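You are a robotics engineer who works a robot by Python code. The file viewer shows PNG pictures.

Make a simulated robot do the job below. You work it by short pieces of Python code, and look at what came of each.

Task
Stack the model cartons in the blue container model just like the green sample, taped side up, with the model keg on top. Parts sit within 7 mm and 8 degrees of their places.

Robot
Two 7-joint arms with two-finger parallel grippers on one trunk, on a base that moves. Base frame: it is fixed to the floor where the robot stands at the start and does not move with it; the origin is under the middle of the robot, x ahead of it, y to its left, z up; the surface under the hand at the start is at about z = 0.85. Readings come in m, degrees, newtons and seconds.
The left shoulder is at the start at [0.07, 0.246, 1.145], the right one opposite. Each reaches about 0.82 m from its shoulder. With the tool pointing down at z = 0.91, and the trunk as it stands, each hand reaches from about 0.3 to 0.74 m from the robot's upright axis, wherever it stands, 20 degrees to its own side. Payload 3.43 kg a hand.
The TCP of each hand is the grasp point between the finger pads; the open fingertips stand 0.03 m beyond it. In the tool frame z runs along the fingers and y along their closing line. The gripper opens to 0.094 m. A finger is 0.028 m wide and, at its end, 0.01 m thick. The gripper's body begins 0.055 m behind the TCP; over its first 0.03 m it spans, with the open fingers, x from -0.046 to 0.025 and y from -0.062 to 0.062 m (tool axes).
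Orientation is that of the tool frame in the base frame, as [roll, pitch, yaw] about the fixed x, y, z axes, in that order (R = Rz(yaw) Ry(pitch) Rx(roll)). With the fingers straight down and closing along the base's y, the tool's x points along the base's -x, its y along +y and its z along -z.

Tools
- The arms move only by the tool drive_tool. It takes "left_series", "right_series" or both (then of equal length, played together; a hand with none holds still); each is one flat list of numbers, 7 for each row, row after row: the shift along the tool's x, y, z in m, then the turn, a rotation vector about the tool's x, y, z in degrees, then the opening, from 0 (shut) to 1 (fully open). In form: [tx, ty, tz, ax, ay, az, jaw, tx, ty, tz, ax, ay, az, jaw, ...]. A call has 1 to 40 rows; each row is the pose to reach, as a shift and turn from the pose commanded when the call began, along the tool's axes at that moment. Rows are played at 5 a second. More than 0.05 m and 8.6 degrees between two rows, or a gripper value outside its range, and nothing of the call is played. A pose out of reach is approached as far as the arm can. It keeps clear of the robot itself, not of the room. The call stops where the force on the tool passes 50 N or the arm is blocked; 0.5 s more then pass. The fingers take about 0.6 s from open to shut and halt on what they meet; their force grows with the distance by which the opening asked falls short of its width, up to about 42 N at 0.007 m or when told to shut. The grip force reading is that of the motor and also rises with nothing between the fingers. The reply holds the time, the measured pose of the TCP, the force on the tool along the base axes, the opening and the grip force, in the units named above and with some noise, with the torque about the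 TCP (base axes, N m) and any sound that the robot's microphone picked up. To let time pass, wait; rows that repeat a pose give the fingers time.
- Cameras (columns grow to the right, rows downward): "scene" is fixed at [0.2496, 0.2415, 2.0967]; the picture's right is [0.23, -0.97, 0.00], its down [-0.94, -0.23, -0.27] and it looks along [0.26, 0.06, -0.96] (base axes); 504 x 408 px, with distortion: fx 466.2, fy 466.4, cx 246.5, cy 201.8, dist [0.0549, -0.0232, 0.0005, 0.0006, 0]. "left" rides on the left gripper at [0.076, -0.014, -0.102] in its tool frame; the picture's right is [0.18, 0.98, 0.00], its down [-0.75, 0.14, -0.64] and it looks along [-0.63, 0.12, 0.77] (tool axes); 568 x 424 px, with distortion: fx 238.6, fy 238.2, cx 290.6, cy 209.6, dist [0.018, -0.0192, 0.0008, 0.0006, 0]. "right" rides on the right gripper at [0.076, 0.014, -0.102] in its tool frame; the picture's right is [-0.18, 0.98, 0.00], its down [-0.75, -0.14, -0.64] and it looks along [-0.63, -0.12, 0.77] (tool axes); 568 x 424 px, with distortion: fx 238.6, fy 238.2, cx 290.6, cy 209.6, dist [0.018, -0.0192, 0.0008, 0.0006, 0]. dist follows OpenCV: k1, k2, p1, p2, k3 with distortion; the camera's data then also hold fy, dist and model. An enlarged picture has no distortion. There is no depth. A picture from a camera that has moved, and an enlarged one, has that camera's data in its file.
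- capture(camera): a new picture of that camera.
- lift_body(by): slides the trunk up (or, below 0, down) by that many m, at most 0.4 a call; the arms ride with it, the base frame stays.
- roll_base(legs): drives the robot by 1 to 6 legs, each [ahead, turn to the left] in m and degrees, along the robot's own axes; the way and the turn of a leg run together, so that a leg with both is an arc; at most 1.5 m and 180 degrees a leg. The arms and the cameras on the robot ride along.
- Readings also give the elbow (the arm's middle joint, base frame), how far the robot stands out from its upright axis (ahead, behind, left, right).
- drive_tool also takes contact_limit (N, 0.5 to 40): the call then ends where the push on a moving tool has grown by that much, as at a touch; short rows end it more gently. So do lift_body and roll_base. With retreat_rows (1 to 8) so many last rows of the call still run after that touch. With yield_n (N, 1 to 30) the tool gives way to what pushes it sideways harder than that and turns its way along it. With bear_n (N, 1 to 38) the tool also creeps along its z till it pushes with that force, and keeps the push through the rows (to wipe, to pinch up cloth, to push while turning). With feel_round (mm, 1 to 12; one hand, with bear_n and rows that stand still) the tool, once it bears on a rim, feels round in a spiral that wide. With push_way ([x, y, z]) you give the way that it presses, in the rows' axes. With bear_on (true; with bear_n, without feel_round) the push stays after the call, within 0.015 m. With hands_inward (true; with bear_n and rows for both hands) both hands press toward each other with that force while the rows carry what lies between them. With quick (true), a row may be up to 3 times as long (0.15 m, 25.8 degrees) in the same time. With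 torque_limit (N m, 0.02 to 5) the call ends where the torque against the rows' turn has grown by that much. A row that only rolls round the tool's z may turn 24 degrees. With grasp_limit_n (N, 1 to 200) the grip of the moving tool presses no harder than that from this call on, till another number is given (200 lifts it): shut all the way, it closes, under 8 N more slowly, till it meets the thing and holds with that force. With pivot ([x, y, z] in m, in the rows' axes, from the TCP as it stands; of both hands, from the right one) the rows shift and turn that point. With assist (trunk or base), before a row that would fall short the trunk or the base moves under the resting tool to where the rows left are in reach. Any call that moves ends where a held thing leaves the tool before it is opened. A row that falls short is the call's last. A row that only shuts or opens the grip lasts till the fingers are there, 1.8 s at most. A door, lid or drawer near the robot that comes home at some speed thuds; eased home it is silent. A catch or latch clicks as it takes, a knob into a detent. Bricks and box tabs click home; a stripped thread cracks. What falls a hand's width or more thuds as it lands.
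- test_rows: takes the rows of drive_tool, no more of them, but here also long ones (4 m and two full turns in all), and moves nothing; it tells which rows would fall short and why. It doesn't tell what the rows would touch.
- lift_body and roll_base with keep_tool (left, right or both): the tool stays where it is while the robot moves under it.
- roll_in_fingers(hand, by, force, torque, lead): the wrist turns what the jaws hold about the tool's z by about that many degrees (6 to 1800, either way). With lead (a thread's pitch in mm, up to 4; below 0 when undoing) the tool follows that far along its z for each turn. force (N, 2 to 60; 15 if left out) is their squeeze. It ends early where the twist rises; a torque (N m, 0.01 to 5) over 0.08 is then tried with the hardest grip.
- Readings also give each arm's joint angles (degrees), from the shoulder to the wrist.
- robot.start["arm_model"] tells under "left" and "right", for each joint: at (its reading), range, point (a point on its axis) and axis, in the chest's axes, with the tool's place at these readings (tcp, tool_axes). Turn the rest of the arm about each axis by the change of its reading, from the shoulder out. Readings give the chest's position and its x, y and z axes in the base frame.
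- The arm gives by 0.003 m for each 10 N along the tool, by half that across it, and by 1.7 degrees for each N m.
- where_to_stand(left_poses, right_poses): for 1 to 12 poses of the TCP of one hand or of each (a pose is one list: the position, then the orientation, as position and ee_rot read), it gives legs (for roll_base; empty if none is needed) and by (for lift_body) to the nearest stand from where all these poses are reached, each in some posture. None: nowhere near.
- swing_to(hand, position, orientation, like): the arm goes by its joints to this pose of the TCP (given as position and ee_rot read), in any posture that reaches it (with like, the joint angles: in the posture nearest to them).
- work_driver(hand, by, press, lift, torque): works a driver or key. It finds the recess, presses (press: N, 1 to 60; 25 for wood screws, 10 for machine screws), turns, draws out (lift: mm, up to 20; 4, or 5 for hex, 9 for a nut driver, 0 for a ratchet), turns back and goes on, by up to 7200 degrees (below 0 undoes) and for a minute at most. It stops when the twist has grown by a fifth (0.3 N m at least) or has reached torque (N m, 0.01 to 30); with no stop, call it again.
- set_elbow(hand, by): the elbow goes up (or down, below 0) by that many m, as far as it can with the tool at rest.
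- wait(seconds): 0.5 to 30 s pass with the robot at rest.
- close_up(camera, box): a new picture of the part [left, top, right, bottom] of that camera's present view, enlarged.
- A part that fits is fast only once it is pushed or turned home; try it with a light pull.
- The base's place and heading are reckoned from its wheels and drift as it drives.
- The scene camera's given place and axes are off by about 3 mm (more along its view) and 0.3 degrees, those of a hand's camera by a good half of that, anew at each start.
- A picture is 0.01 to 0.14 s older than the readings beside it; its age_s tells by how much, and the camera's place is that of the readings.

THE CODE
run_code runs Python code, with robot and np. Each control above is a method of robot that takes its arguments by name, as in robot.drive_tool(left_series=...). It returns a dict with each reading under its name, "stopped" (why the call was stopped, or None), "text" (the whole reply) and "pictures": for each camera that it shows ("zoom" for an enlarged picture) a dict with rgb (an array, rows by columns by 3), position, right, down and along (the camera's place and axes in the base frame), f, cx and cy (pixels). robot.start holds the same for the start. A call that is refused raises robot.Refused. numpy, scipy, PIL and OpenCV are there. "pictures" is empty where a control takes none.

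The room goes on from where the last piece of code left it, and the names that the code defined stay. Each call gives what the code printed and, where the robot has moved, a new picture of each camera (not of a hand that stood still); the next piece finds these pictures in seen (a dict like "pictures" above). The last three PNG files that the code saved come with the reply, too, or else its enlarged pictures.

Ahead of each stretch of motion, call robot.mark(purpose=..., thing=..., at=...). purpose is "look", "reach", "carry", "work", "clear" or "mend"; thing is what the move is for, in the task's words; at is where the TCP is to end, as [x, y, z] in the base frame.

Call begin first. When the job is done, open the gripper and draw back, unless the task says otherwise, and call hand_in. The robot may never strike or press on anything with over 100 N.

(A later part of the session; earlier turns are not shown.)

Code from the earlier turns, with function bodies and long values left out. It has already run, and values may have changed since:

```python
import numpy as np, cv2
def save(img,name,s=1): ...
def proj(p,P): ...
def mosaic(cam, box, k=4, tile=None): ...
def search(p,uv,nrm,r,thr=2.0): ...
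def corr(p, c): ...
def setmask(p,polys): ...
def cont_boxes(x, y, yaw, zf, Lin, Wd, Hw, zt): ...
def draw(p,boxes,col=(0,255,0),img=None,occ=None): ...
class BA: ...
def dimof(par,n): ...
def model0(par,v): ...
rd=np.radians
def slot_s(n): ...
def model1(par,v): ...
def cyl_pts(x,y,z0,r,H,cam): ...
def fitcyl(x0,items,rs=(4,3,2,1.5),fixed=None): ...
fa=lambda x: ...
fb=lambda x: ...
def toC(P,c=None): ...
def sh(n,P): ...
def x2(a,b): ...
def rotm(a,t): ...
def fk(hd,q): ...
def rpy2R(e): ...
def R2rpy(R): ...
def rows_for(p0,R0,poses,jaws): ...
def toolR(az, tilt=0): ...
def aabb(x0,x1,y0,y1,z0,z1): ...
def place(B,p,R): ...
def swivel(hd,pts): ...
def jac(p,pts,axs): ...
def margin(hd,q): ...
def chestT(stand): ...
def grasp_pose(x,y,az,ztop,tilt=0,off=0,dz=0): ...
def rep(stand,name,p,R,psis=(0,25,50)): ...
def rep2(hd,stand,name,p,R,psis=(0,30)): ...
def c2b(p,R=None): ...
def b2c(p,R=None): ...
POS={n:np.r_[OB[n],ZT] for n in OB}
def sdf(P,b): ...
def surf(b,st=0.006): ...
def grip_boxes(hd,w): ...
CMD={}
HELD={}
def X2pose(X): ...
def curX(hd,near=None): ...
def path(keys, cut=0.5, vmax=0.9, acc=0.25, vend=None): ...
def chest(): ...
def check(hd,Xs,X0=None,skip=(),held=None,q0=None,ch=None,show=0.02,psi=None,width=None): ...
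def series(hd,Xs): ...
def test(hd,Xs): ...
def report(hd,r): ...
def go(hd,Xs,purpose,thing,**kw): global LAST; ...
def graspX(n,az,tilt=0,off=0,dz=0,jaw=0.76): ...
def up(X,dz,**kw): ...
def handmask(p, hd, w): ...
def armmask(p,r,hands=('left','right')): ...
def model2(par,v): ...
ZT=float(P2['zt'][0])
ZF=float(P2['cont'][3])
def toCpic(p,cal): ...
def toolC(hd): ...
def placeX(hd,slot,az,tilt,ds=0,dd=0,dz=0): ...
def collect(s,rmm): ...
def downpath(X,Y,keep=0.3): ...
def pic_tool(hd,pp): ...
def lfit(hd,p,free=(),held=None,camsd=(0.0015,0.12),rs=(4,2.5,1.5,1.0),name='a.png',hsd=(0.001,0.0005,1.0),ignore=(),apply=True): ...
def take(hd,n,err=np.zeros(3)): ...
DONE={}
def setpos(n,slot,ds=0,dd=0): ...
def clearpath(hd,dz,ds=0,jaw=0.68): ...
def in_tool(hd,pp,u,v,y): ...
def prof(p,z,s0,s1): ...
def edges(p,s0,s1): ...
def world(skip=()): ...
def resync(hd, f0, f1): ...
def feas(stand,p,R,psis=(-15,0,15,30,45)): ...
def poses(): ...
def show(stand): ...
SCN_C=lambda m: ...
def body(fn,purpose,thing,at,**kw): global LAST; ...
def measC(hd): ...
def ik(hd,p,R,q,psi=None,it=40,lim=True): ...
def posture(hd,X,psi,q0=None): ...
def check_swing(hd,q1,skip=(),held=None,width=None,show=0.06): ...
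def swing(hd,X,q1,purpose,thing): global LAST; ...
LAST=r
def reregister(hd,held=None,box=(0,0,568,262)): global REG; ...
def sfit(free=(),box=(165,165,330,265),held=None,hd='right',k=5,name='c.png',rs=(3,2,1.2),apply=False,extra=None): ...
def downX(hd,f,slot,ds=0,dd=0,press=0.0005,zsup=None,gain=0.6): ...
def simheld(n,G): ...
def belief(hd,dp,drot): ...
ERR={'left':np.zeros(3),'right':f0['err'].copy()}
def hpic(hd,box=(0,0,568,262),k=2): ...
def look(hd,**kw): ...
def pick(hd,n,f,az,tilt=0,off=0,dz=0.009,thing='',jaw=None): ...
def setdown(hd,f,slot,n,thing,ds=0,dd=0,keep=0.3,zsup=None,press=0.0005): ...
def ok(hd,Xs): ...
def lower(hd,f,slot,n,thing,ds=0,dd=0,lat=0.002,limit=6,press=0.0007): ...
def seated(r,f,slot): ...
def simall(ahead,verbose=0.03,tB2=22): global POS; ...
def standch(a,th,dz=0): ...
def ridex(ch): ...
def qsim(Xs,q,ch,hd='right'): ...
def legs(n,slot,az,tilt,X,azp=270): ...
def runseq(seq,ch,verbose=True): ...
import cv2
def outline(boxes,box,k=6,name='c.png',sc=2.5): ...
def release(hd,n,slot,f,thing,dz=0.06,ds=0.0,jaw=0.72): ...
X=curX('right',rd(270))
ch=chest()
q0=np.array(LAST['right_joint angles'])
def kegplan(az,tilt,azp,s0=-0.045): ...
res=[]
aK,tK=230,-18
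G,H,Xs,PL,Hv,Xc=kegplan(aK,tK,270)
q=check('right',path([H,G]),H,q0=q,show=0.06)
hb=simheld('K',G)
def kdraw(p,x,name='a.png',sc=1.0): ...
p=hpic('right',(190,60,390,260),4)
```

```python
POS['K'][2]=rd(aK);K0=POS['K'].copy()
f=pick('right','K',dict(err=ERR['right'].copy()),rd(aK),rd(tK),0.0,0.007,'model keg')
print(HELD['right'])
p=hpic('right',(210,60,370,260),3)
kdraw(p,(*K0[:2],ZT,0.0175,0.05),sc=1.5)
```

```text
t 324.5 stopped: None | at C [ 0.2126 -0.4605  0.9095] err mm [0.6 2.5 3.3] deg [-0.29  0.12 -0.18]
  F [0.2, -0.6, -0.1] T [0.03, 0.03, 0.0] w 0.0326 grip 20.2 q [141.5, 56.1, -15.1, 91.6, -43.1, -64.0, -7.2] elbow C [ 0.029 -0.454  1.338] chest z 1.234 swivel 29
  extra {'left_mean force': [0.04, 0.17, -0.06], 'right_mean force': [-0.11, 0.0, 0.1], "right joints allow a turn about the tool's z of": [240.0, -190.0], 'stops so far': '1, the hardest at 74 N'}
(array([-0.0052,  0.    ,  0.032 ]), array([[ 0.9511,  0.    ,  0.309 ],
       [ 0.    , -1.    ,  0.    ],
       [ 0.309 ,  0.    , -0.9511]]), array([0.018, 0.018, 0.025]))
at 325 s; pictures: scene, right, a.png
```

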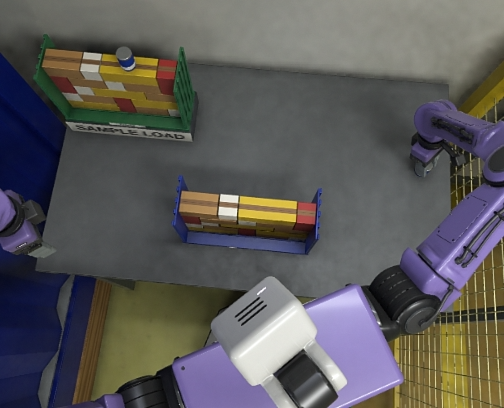

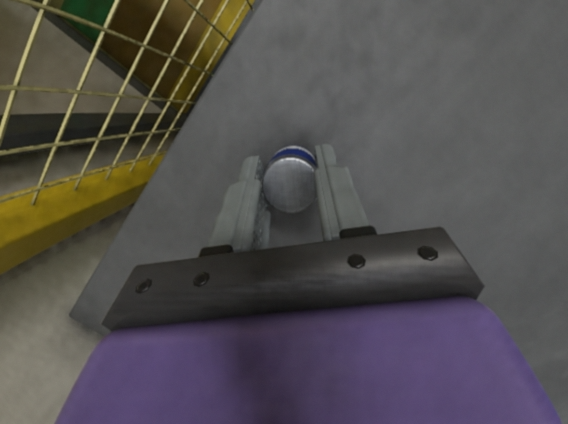

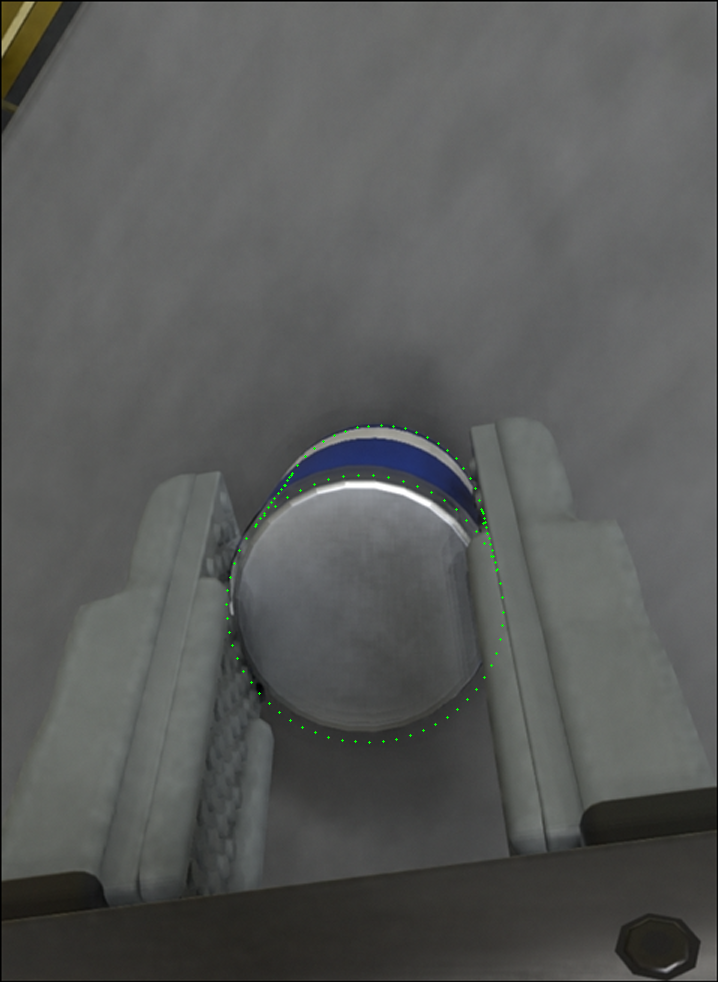

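```python
pK0=p;hb=HELD['right'];X0=curX('right',rd(aK));R=toolR(rd(270),rd(tK))
ZK=1.0612
PL=np.r_[np.array([0,-0.045,ZK+0.025])-R@hb[0]-[0.0003,0.0028,0],rd(270),rd(tK),0];Hv=up(PL,0.014)
m1=np.r_[0.22,-0.33,1.02,X0[3]*.75+PL[3]*.25,X0[4],0];m2=np.r_[0.15,-0.08,1.16,X0[3]*.2+PL[3]*.8,X0[4],0]
Xc=path([X0,up(X0,0.06),m1,m2,up(Hv,0.022),Hv],cut=[0.04,0.08,0.08,0.02],vend=0.1)
check('right',Xc,X0,held=hb,width=0.034,show=0.06);ok('right',Xc)
r=go('right',Xc,'carry','model keg');ERR['right']=np.array([0.0,0.0028,-0.001])
f=look('right',held='K',rs=(4,3,2,1.5,1),hsd=(0.00001,0.00001,0.001),apply=False)
c=f['box'][0]
p=hpic('right',(210,60,370,260),3);kdraw(p,(c[0],c[1],c[2]-0.025,0.0175,0.05),'b.png',sc=1.5)
m=mosaic('scene',[235,175,305,235],6);ps=SCN_C(m);kdraw(ps,(c[0],c[1],c[2]-0.025,0.0175,0.05),'c.png',sc=2.2)
```

```text
rows 22 ik err 0.0000 joint margins [  9  31 109  26 121  72 158] end q [159   8  38 118  -4 -83  14]
  close: held/table -0.5@0, held/Y4 14.6@21, tip/table 23.6@0, tip/Y4 38.8@21, held/R1 50.1@21, fin/table 51.7@0, held/W2 54.3@21, held/B3 54.4@21, held/W5 54.8@21
t 329.1 stopped: None | at C [ 0.0014 -0.0384  1.1308] err mm [ 1.7  4.5 -1.4] deg [-0.3  -0.09 -0.48]
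  F [-0.6, -0.5, -0.4] T [-0.01, 0.01, 0.01] w 0.0326 grip 20.8 q [158.6, 6.6, 38.2, 116.8, -3.3, -83.1, 13.8] elbow C [-0.07  -0.254  1.496] chest z 1.2342 swivel 18
  extra {"right joints allow a turn about the tool's z of": [180.0, -270.0], 'stops so far': '1, the hardest at 74 N'}
fit wr 78/0.09 fl 25/0.12 R1 49/0.12 Y4 53/0.07 held 11/0.45
  tool seen-cmd mm [-0.4  2.  -2.3] deg [-0.4  -0.03 -0.35] seen-pic mm [-0.4 -0.8 -1.3] sd [0.3 0.5 0.5]
   held delta mm [ 0.  0. -0.] deg [0. 0. 0.] | centre [-0.0007 -0.046 ] underside 1.0729 yaw -90.35 up [-0.03  0.4 ]
at 329 s; pictures: scene, right, a.png, b.png, c.png
```

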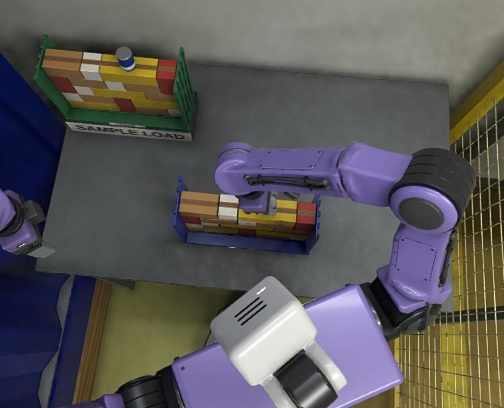

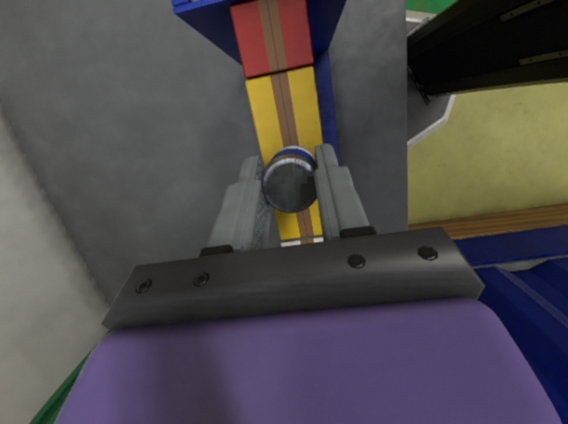

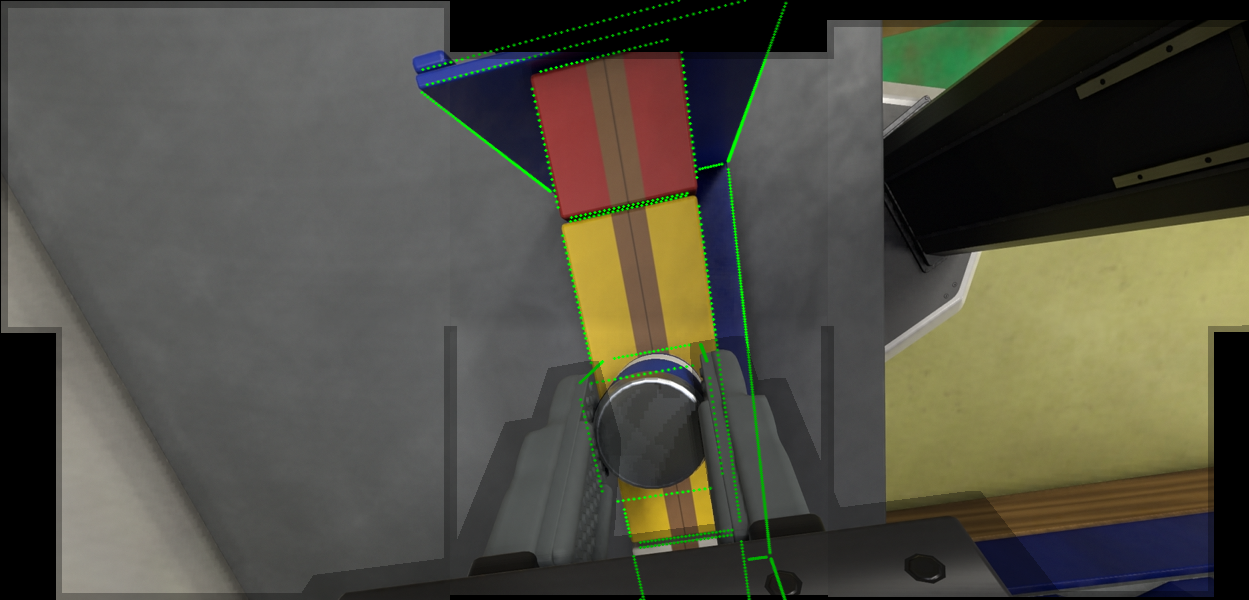

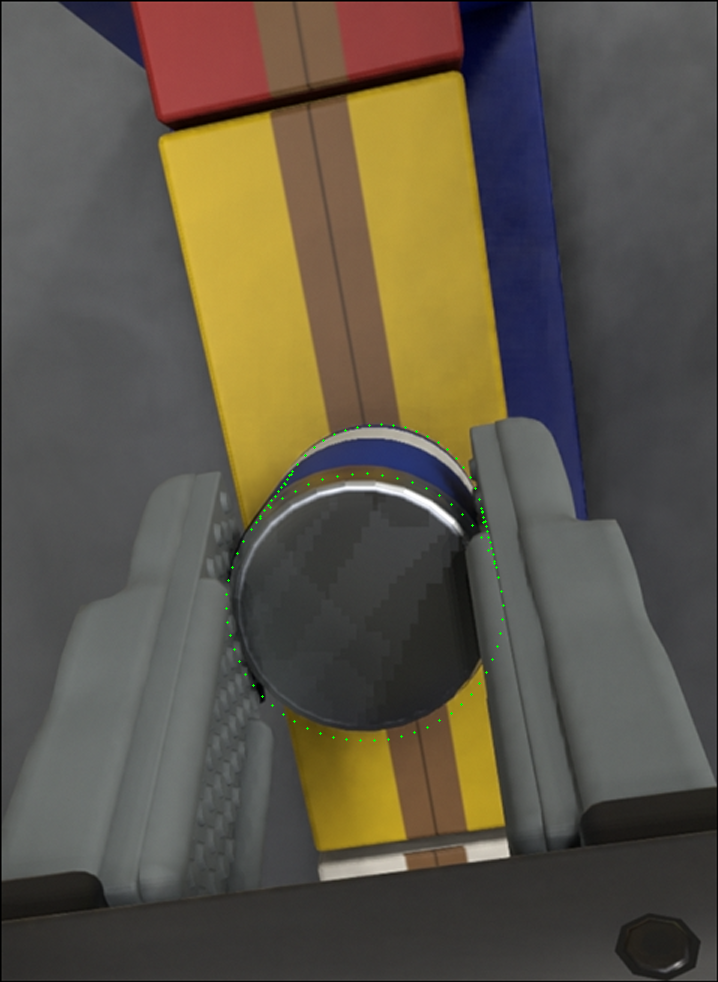

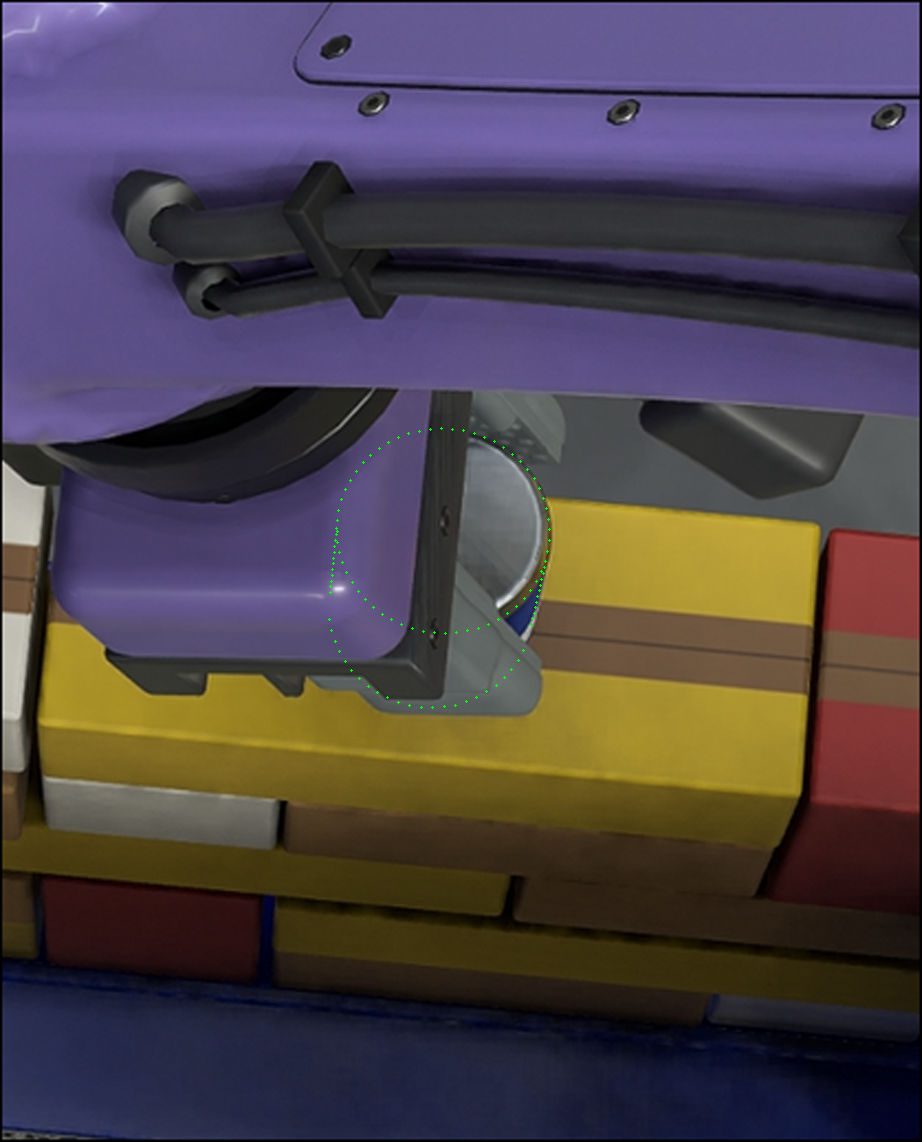

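```python
X=curX('right',rd(270));Y=up(X,-0.0125,d=X[0]+0.0006,s=X[1]+0.0006)
Xs=np.vstack([path([X,Y],vmax=0.06,acc=0.04,vend=0.015),Y,Y]);print(((Xs[:,2]-X[2])*1e3).round(1))
r=go('right',Xs,'carry','model keg',contact_limit=3)
if r['stopped']: ERR['right']=ERR['right']+[0,0,r['right_position'][2]-CMD['right'][0][2]+0.001]
f=look('right',held='K',rs=(3,2,1.5,1),hsd=(0.00001,0.00001,0.001),apply=False)
c=f['box'][0]
p=hpic('right',(210,60,370,260),3);kdraw(p,(c[0],c[1],c[2]-0.025,0.0175,0.05),'b.png',sc=1.5)
```

```text
[ -1.2  -3.6  -6.2  -8.7 -10.5 -11.8 -12.5 -12.5 -12.5]
t 331.1 stopped: None | at C [ 0.0011 -0.0372  1.1195] err mm [ 0.8  5.  -0.2] deg [-0.2  -0.09 -0.48]
  F [-0.1, 0.2, 0.5] T [0.03, -0.03, -0.02] w 0.0326 grip 20.6 q [157.2, 5.8, 37.8, 117.0, -4.7, -80.9, 13.5] elbow C [-0.065 -0.245  1.493] chest z 1.2342 swivel 18
  extra {'left_mean force': [0.36, 0.43, 0.07], 'right_mean force': [-0.39, -0.33, 0.63], "right joints allow a turn about the tool's z of": [180.0, -270.0], 'stops so far': '1, the hardest at 74 N'}
fit wr 67/0.07 fl 27/0.11 R1 40/0.07 Y4 53/0.04 held 11/0.57
  tool seen-cmd mm [ 0.1  2.4 -1.8] deg [-0.29 -0.01 -0.34] seen-pic mm [0.5 0.4 0.5] sd [0.3 0.5 0.5]
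   held delta mm [0. 0. 0.] deg [0. 0. 0.] | centre [ 0.0004 -0.045 ] underside 1.0609 yaw -90.34 up [-0.01  0.29]
at 331 s; pictures: scene, right, a.png, b.png
```

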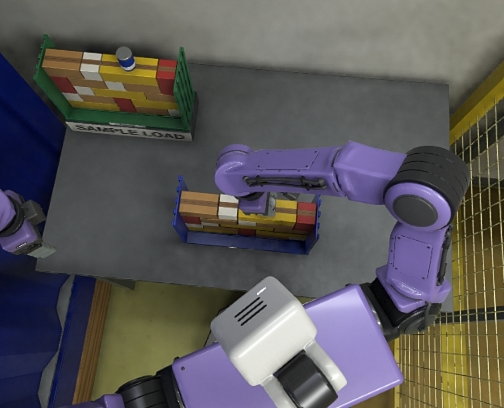

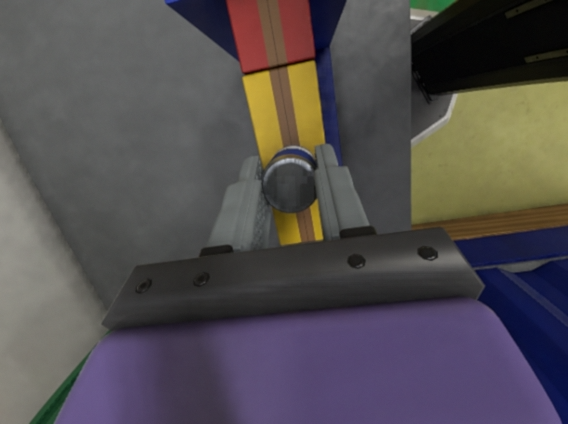

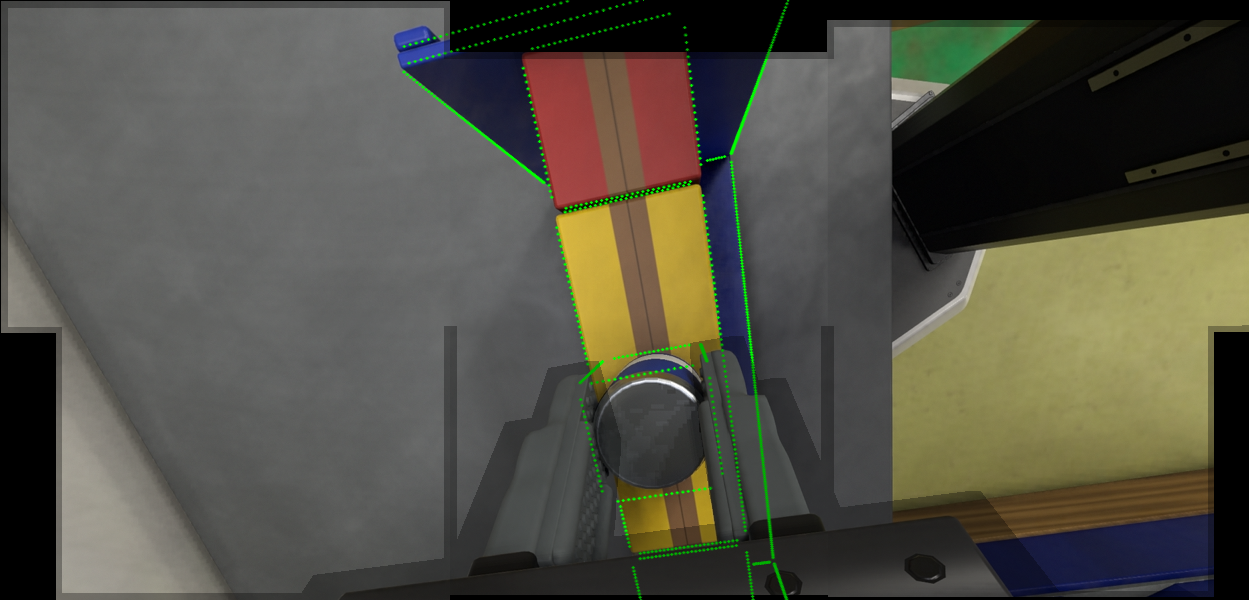

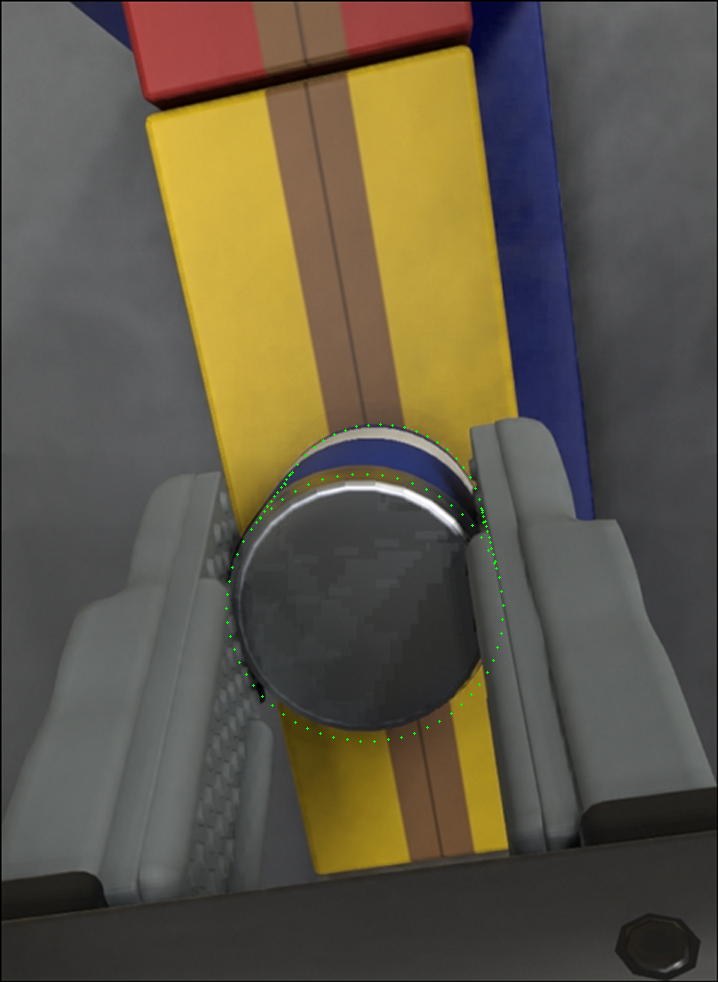

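```python
POS['K']=np.array([0.0003,-0.045,np.pi/2,1.061])
X=curX('right',rd(270));O=up(X,0,jaw=0.66)
E=np.r_[0.24,-0.2,1.12,rd(262),rd(-12),1.0]
Xs=np.vstack([O,path([O,up(O,0.055,s=O[1]+0.008),np.r_[0.13,-0.06,1.175,rd(268),rd(-17),0.85],E],cut=[0.025,0.07],vmax=0.7,acc=0.2)])
check('right',Xs,O,show=0.06);ok('right',Xs)
print(Xs[:,:3].round(3))
```

```text
rows 16 ik err 0.0000 joint margins [  9  30 108  26 142  70 158] end q [150  33  14  96 -22 -87  -9]
  close: tip/K 12.7@3, fin/K 13.6@0, tip/Y4 26.8@0, fin/Y4 54.6@0, body/K 58.6@0
[[ 0.    -0.042  1.12 ]
 [ 0.    -0.042  1.125]
 [ 0.    -0.039  1.139]
 [ 0.003 -0.036  1.163]
 [ 0.031 -0.04   1.175]
 [ 0.064 -0.047  1.175]
 [ 0.097 -0.056  1.174]
 [ 0.127 -0.072  1.169]
 [ 0.153 -0.092  1.162]
 [ 0.175 -0.117  1.153]
 [ 0.195 -0.142  1.143]
 [ 0.214 -0.167  1.133]
 [ 0.228 -0.185  1.126]
 [ 0.237 -0.196  1.122]
 [ 0.24  -0.2    1.12 ]]
at 331 s; pictures: scene
```

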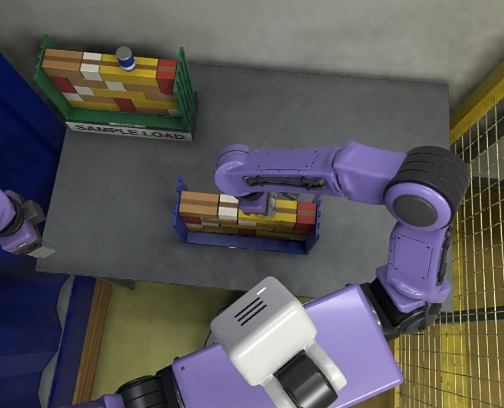

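```python
r=go('right',Xs,'clear','model keg')
names=[n for n in POS if n!='K']
sp=sfit(names,box=(165,165,330,265))
inv={v:k for k,v in DONE.items()}
for n in names: print(n,inv[n],'off mm d %.1f s %.1f yaw %.1f'%(sp[n][0]*1e3,(sp[n][1]-slot_s(inv[n]))*1e3,np.degrees(sp[n][2])-90))
m=mosaic('scene',[238,178,298,228],6);ps=SCN_C(m)
x,e=fitcyl([0,-0.045],[(ps,lambda x:(x[0],x[1],1.061,0.0172,0.05))]);print('keg',x,e)
kdraw(ps,(x[0],x[1],1.061,0.0172,0.05),'b.png',sc=2.5)
z=robot.close_up(camera='scene',box=[160,160,340,270])['pictures']['zoom']['rgb'];save(z,'a.png',2)
```

```text
t 334.8 stopped: None | at C [ 0.2413 -0.1962  1.12  ] err mm [1.3 3.8 0. ] deg [-0.23 -0.17 -0.17]
  F [0.3, 0.5, 0.7] T [0.02, 0.0, -0.01] w 0.0925 grip 0.0 q [149.3, 34.8, 16.0, 95.5, -23.7, -89.2, -6.9] elbow C [ 0.015 -0.367  1.426] chest z 1.2337 swivel 38
  extra {"right joints allow a turn about the tool's z of": [230.0, -220.0], 'stops so far': '1, the hardest at 74 N'}
scene fit wl 94/0.24 wr 94/0.17 W1 4/0.08 W2 41/0.11 W3 19/0.07 W4 17/0.06 W5 14/0.01 R1 64/0.12 R2 22/0.01 R3 23/0.05 B1 87/0.13 B2 41/0.10 B3 35/0.13 B4 40/0.17 B5 27/0.16 B6 10/0.08 Y1 66/0.31 Y2 37/0.20 Y3 13/0.04 Y4 104/0.18
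   W1 moved mm [0.3 0.5] deg -0.0 now [ 0.0004 -0.1342] sd [9.  4.6]
   W2 moved mm [1.2 0.3] deg -0.0 now [0.0013 0.0444] sd [0.2 0.2]
   W3 moved mm [ 0.5 -0.3] deg -0.2 now [0.0005 0.136 ] sd [0.3 0.5]
   W4 moved mm [ 0.5 -0.1] deg 0.1 now [-0.0004  0.0917] sd [0.3 0.6]
   W5 moved mm [ 0.6 -0.1] deg -0.1 now [ 0.0005 -0.0016] sd [0.3 0.6]
   R1 moved mm [ 1.  -0.3] deg -0.0 now [-0.0002 -0.1357] sd [0.2 0.2]
   R2 moved mm [ 0.5 -0.2] deg -0.7 now [0.0003 0.1356] sd [0.3 0.4]
   R3 moved mm [-0.  -0.3] deg -0.4 now [-0.0003  0.0001] sd [0.3 0.6]
   B1 moved mm [ 0.7 -0.2] deg 0.2 now [-0.      0.1124] sd [0.2 0.2]
   B2 moved mm [ 0.6 -0.1] deg 0.1 now [-0.0025  0.068 ] sd [0.2 0.4]
   B3 moved mm [ 0.9 -0. ] deg 0.6 now [ 0.0003 -0.068 ] sd [0.3 0.3]
   B4 moved mm [0.8 0.3] deg -0.1 now [-0.0006  0.0672] sd [0.2 0.4]
   B5 moved mm [0.6 0.4] deg 0.5 now [ 0.     -0.1127] sd [0.3 0.4]
   B6 moved mm [0.7 0. ] deg 0.1 now [-0.0003 -0.068 ] sd [3.6 1.9]
   Y1 moved mm [ 0.7 -0.2] deg -0.1 now [-0.0012 -0.0902] sd [0.2 0.3]
   Y2 moved mm [ 0.1 -0.1] deg -0.9 now [ 0.0004 -0.0009] sd [0.3 0.3]
   Y3 moved mm [1.4 0.1] deg 0.2 now [0.001  0.0904] sd [1.5 0.6]
   Y4 moved mm [0.8 0.1] deg -0.2 now [ 0.0005 -0.0464] sd [0.2 0.2]
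W1 w1 off mm d 0.4 s 0.8 yaw -0.0
W2 w5 off mm d 1.3 s -0.6 yaw 0.2
W3 w2 off mm d 0.5 s 1.0 yaw -0.3
W4 w3 off mm d -0.4 s 1.7 yaw 0.1
W5 w4 off mm d 0.5 s -1.6 yaw -0.0
R1 r4 off mm d -0.2 s -0.7 yaw -0.5
R2 r3 off mm d 0.3 s 0.6 yaw -0.7
R3 r1 off mm d -0.3 s 0.1 yaw -0.4
B1 b5 off mm d -0.0 s -0.1 yaw -0.4
B2 b4a off mm d -2.5 s 0.5 yaw 0.1
B3 b4b off mm d 0.3 s -0.5 yaw 0.5
B4 b2 off mm d -0.6 s -0.3 yaw -0.0
B5 b3 off mm d 0.0 s -0.2 yaw 0.5
B6 b1 off mm d -0.3 s -0.5 yaw 0.1
Y1 y2 off mm d -1.2 s -0.2 yaw -0.2
Y2 y3 off mm d 0.4 s -0.9 yaw -1.1
Y3 y1 off mm d 1.0 s 0.4 yaw 0.6
Y4 y5 off mm d 0.5 s -1.4 yaw -0.2
keg [ 0.0025 -0.0454] 0.3345683151712714
at 335 s; pictures: scene, right, c.png, b.png, a.png
```

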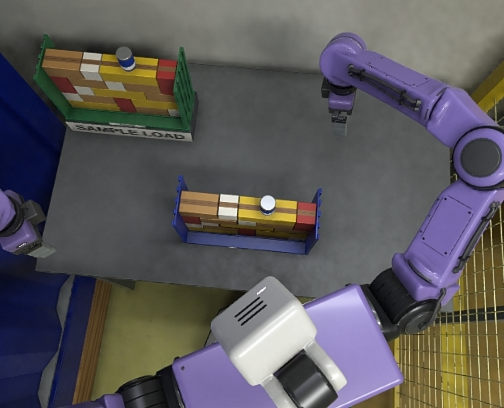

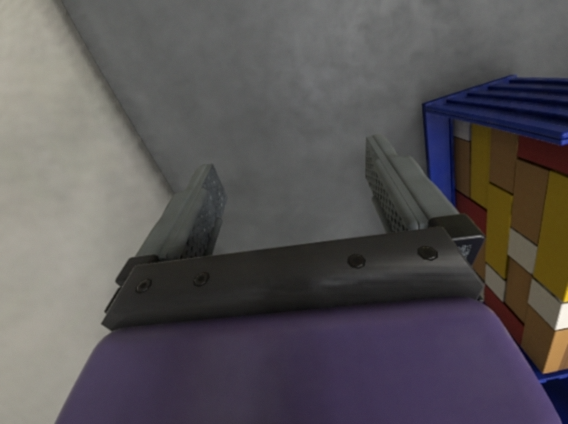

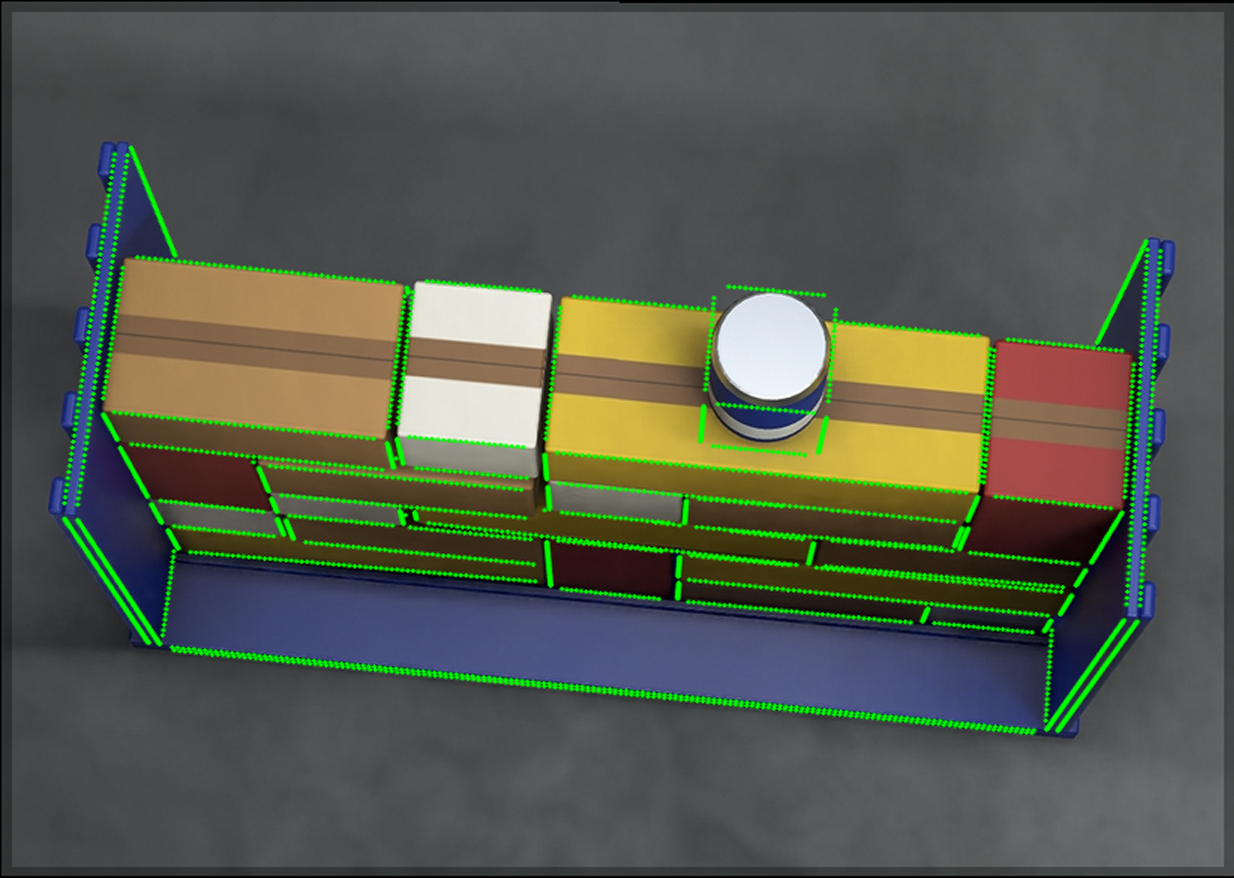

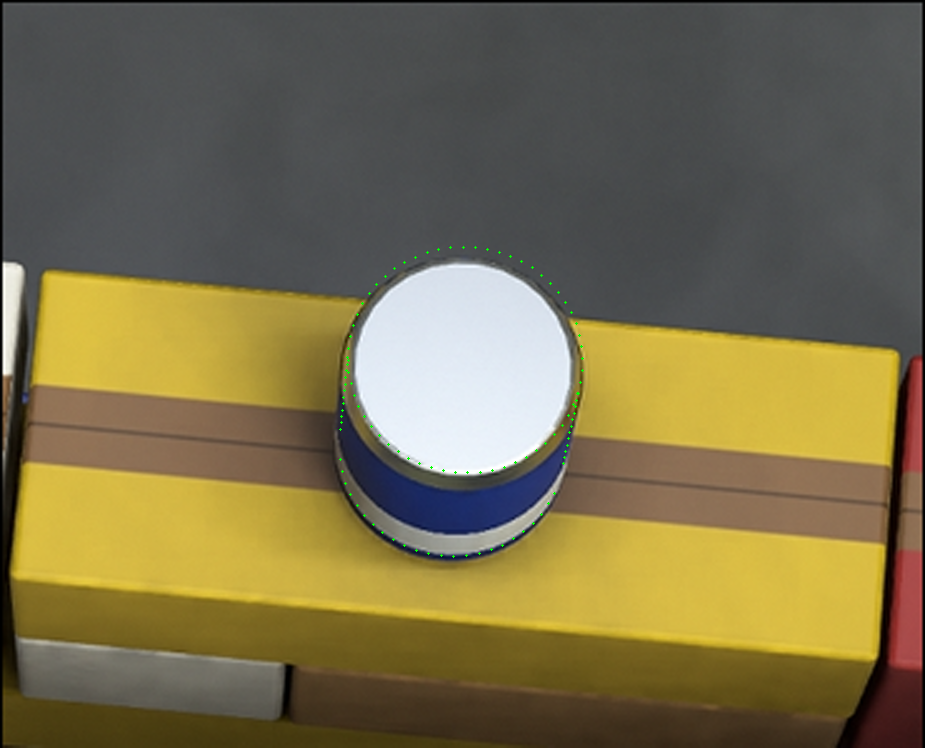

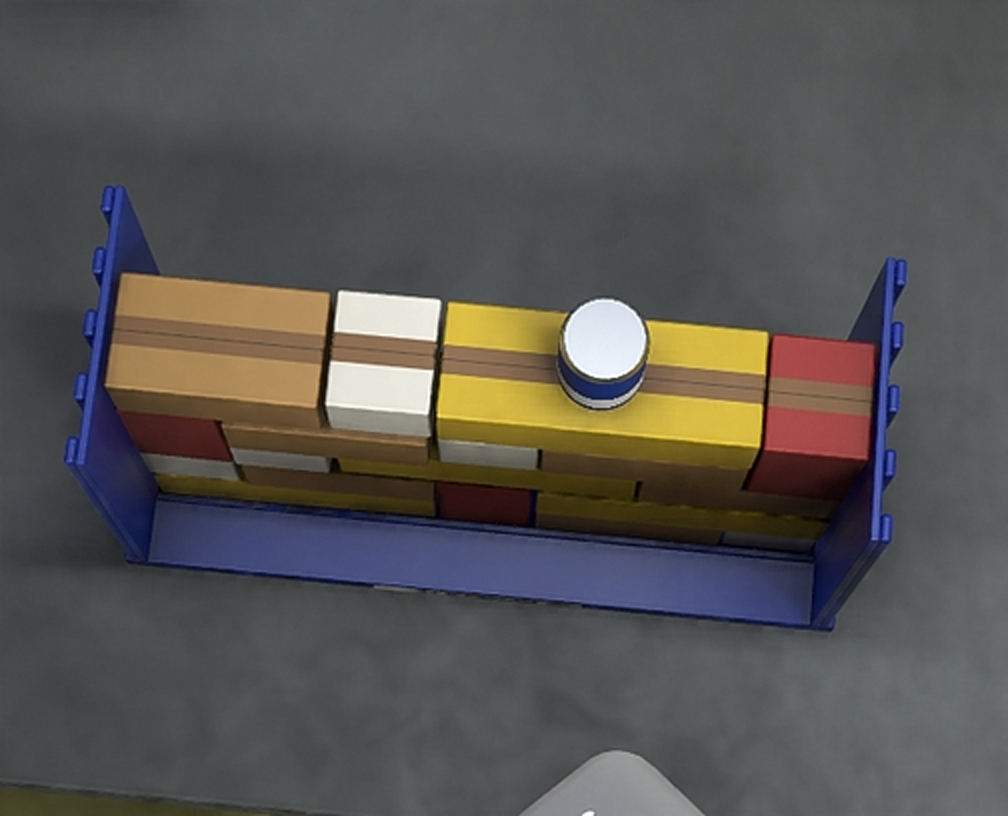

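```python
z=robot.close_up(camera='right',box=[400,60,568,400])['pictures']['zoom']['rgb'];save(np.ascontiguousarray(np.rot90(z,1)),'a.png',2)
z=robot.close_up(camera='scene',box=[20,20,340,270])['pictures']['zoom']['rgb'];save(z,'b.png',2)
print(LAST['left_width'],LAST['right_width'],LAST['stops so far'])
```

```text
0.067 0.0925 1, the hardest at 74 N
at 335 s; pictures: a.png, b.png
```

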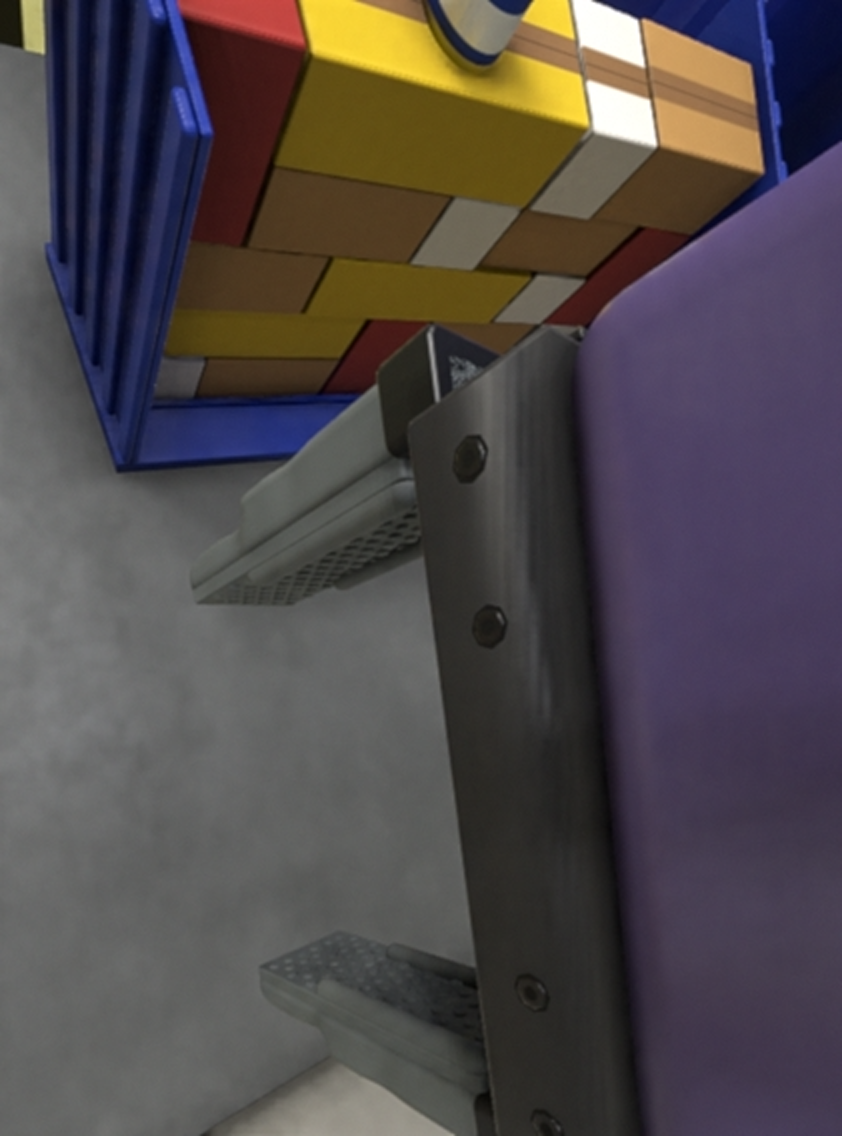

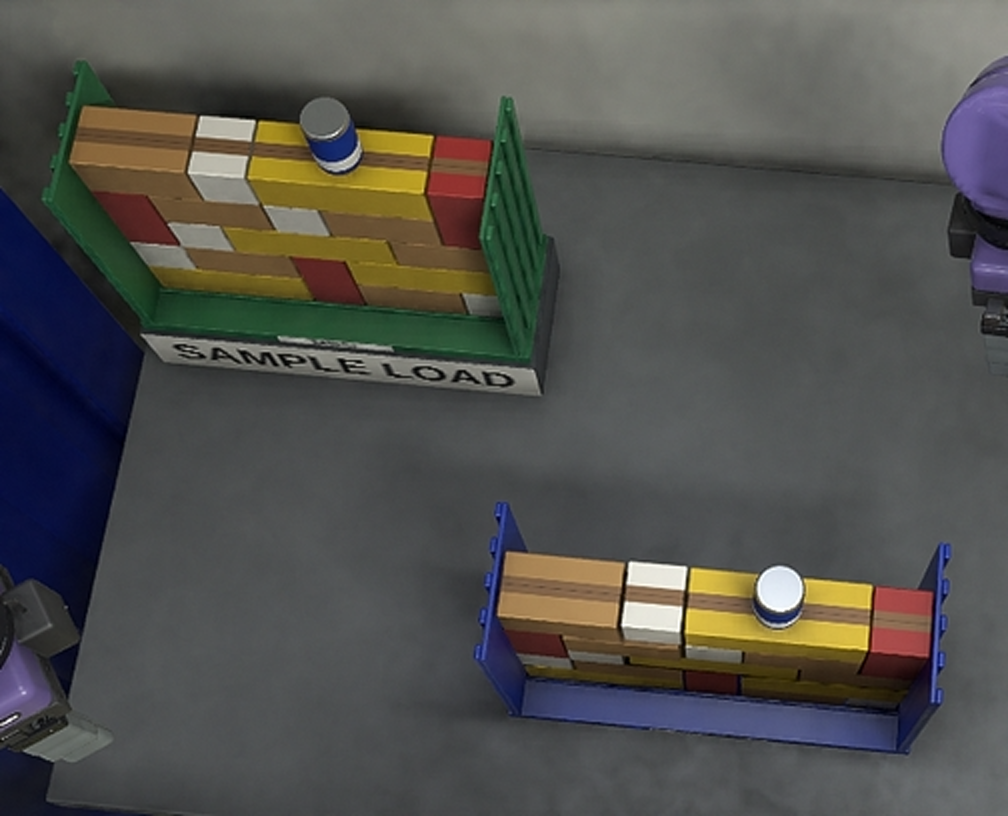

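Request:
hand_in()

```text
Handed in.
```

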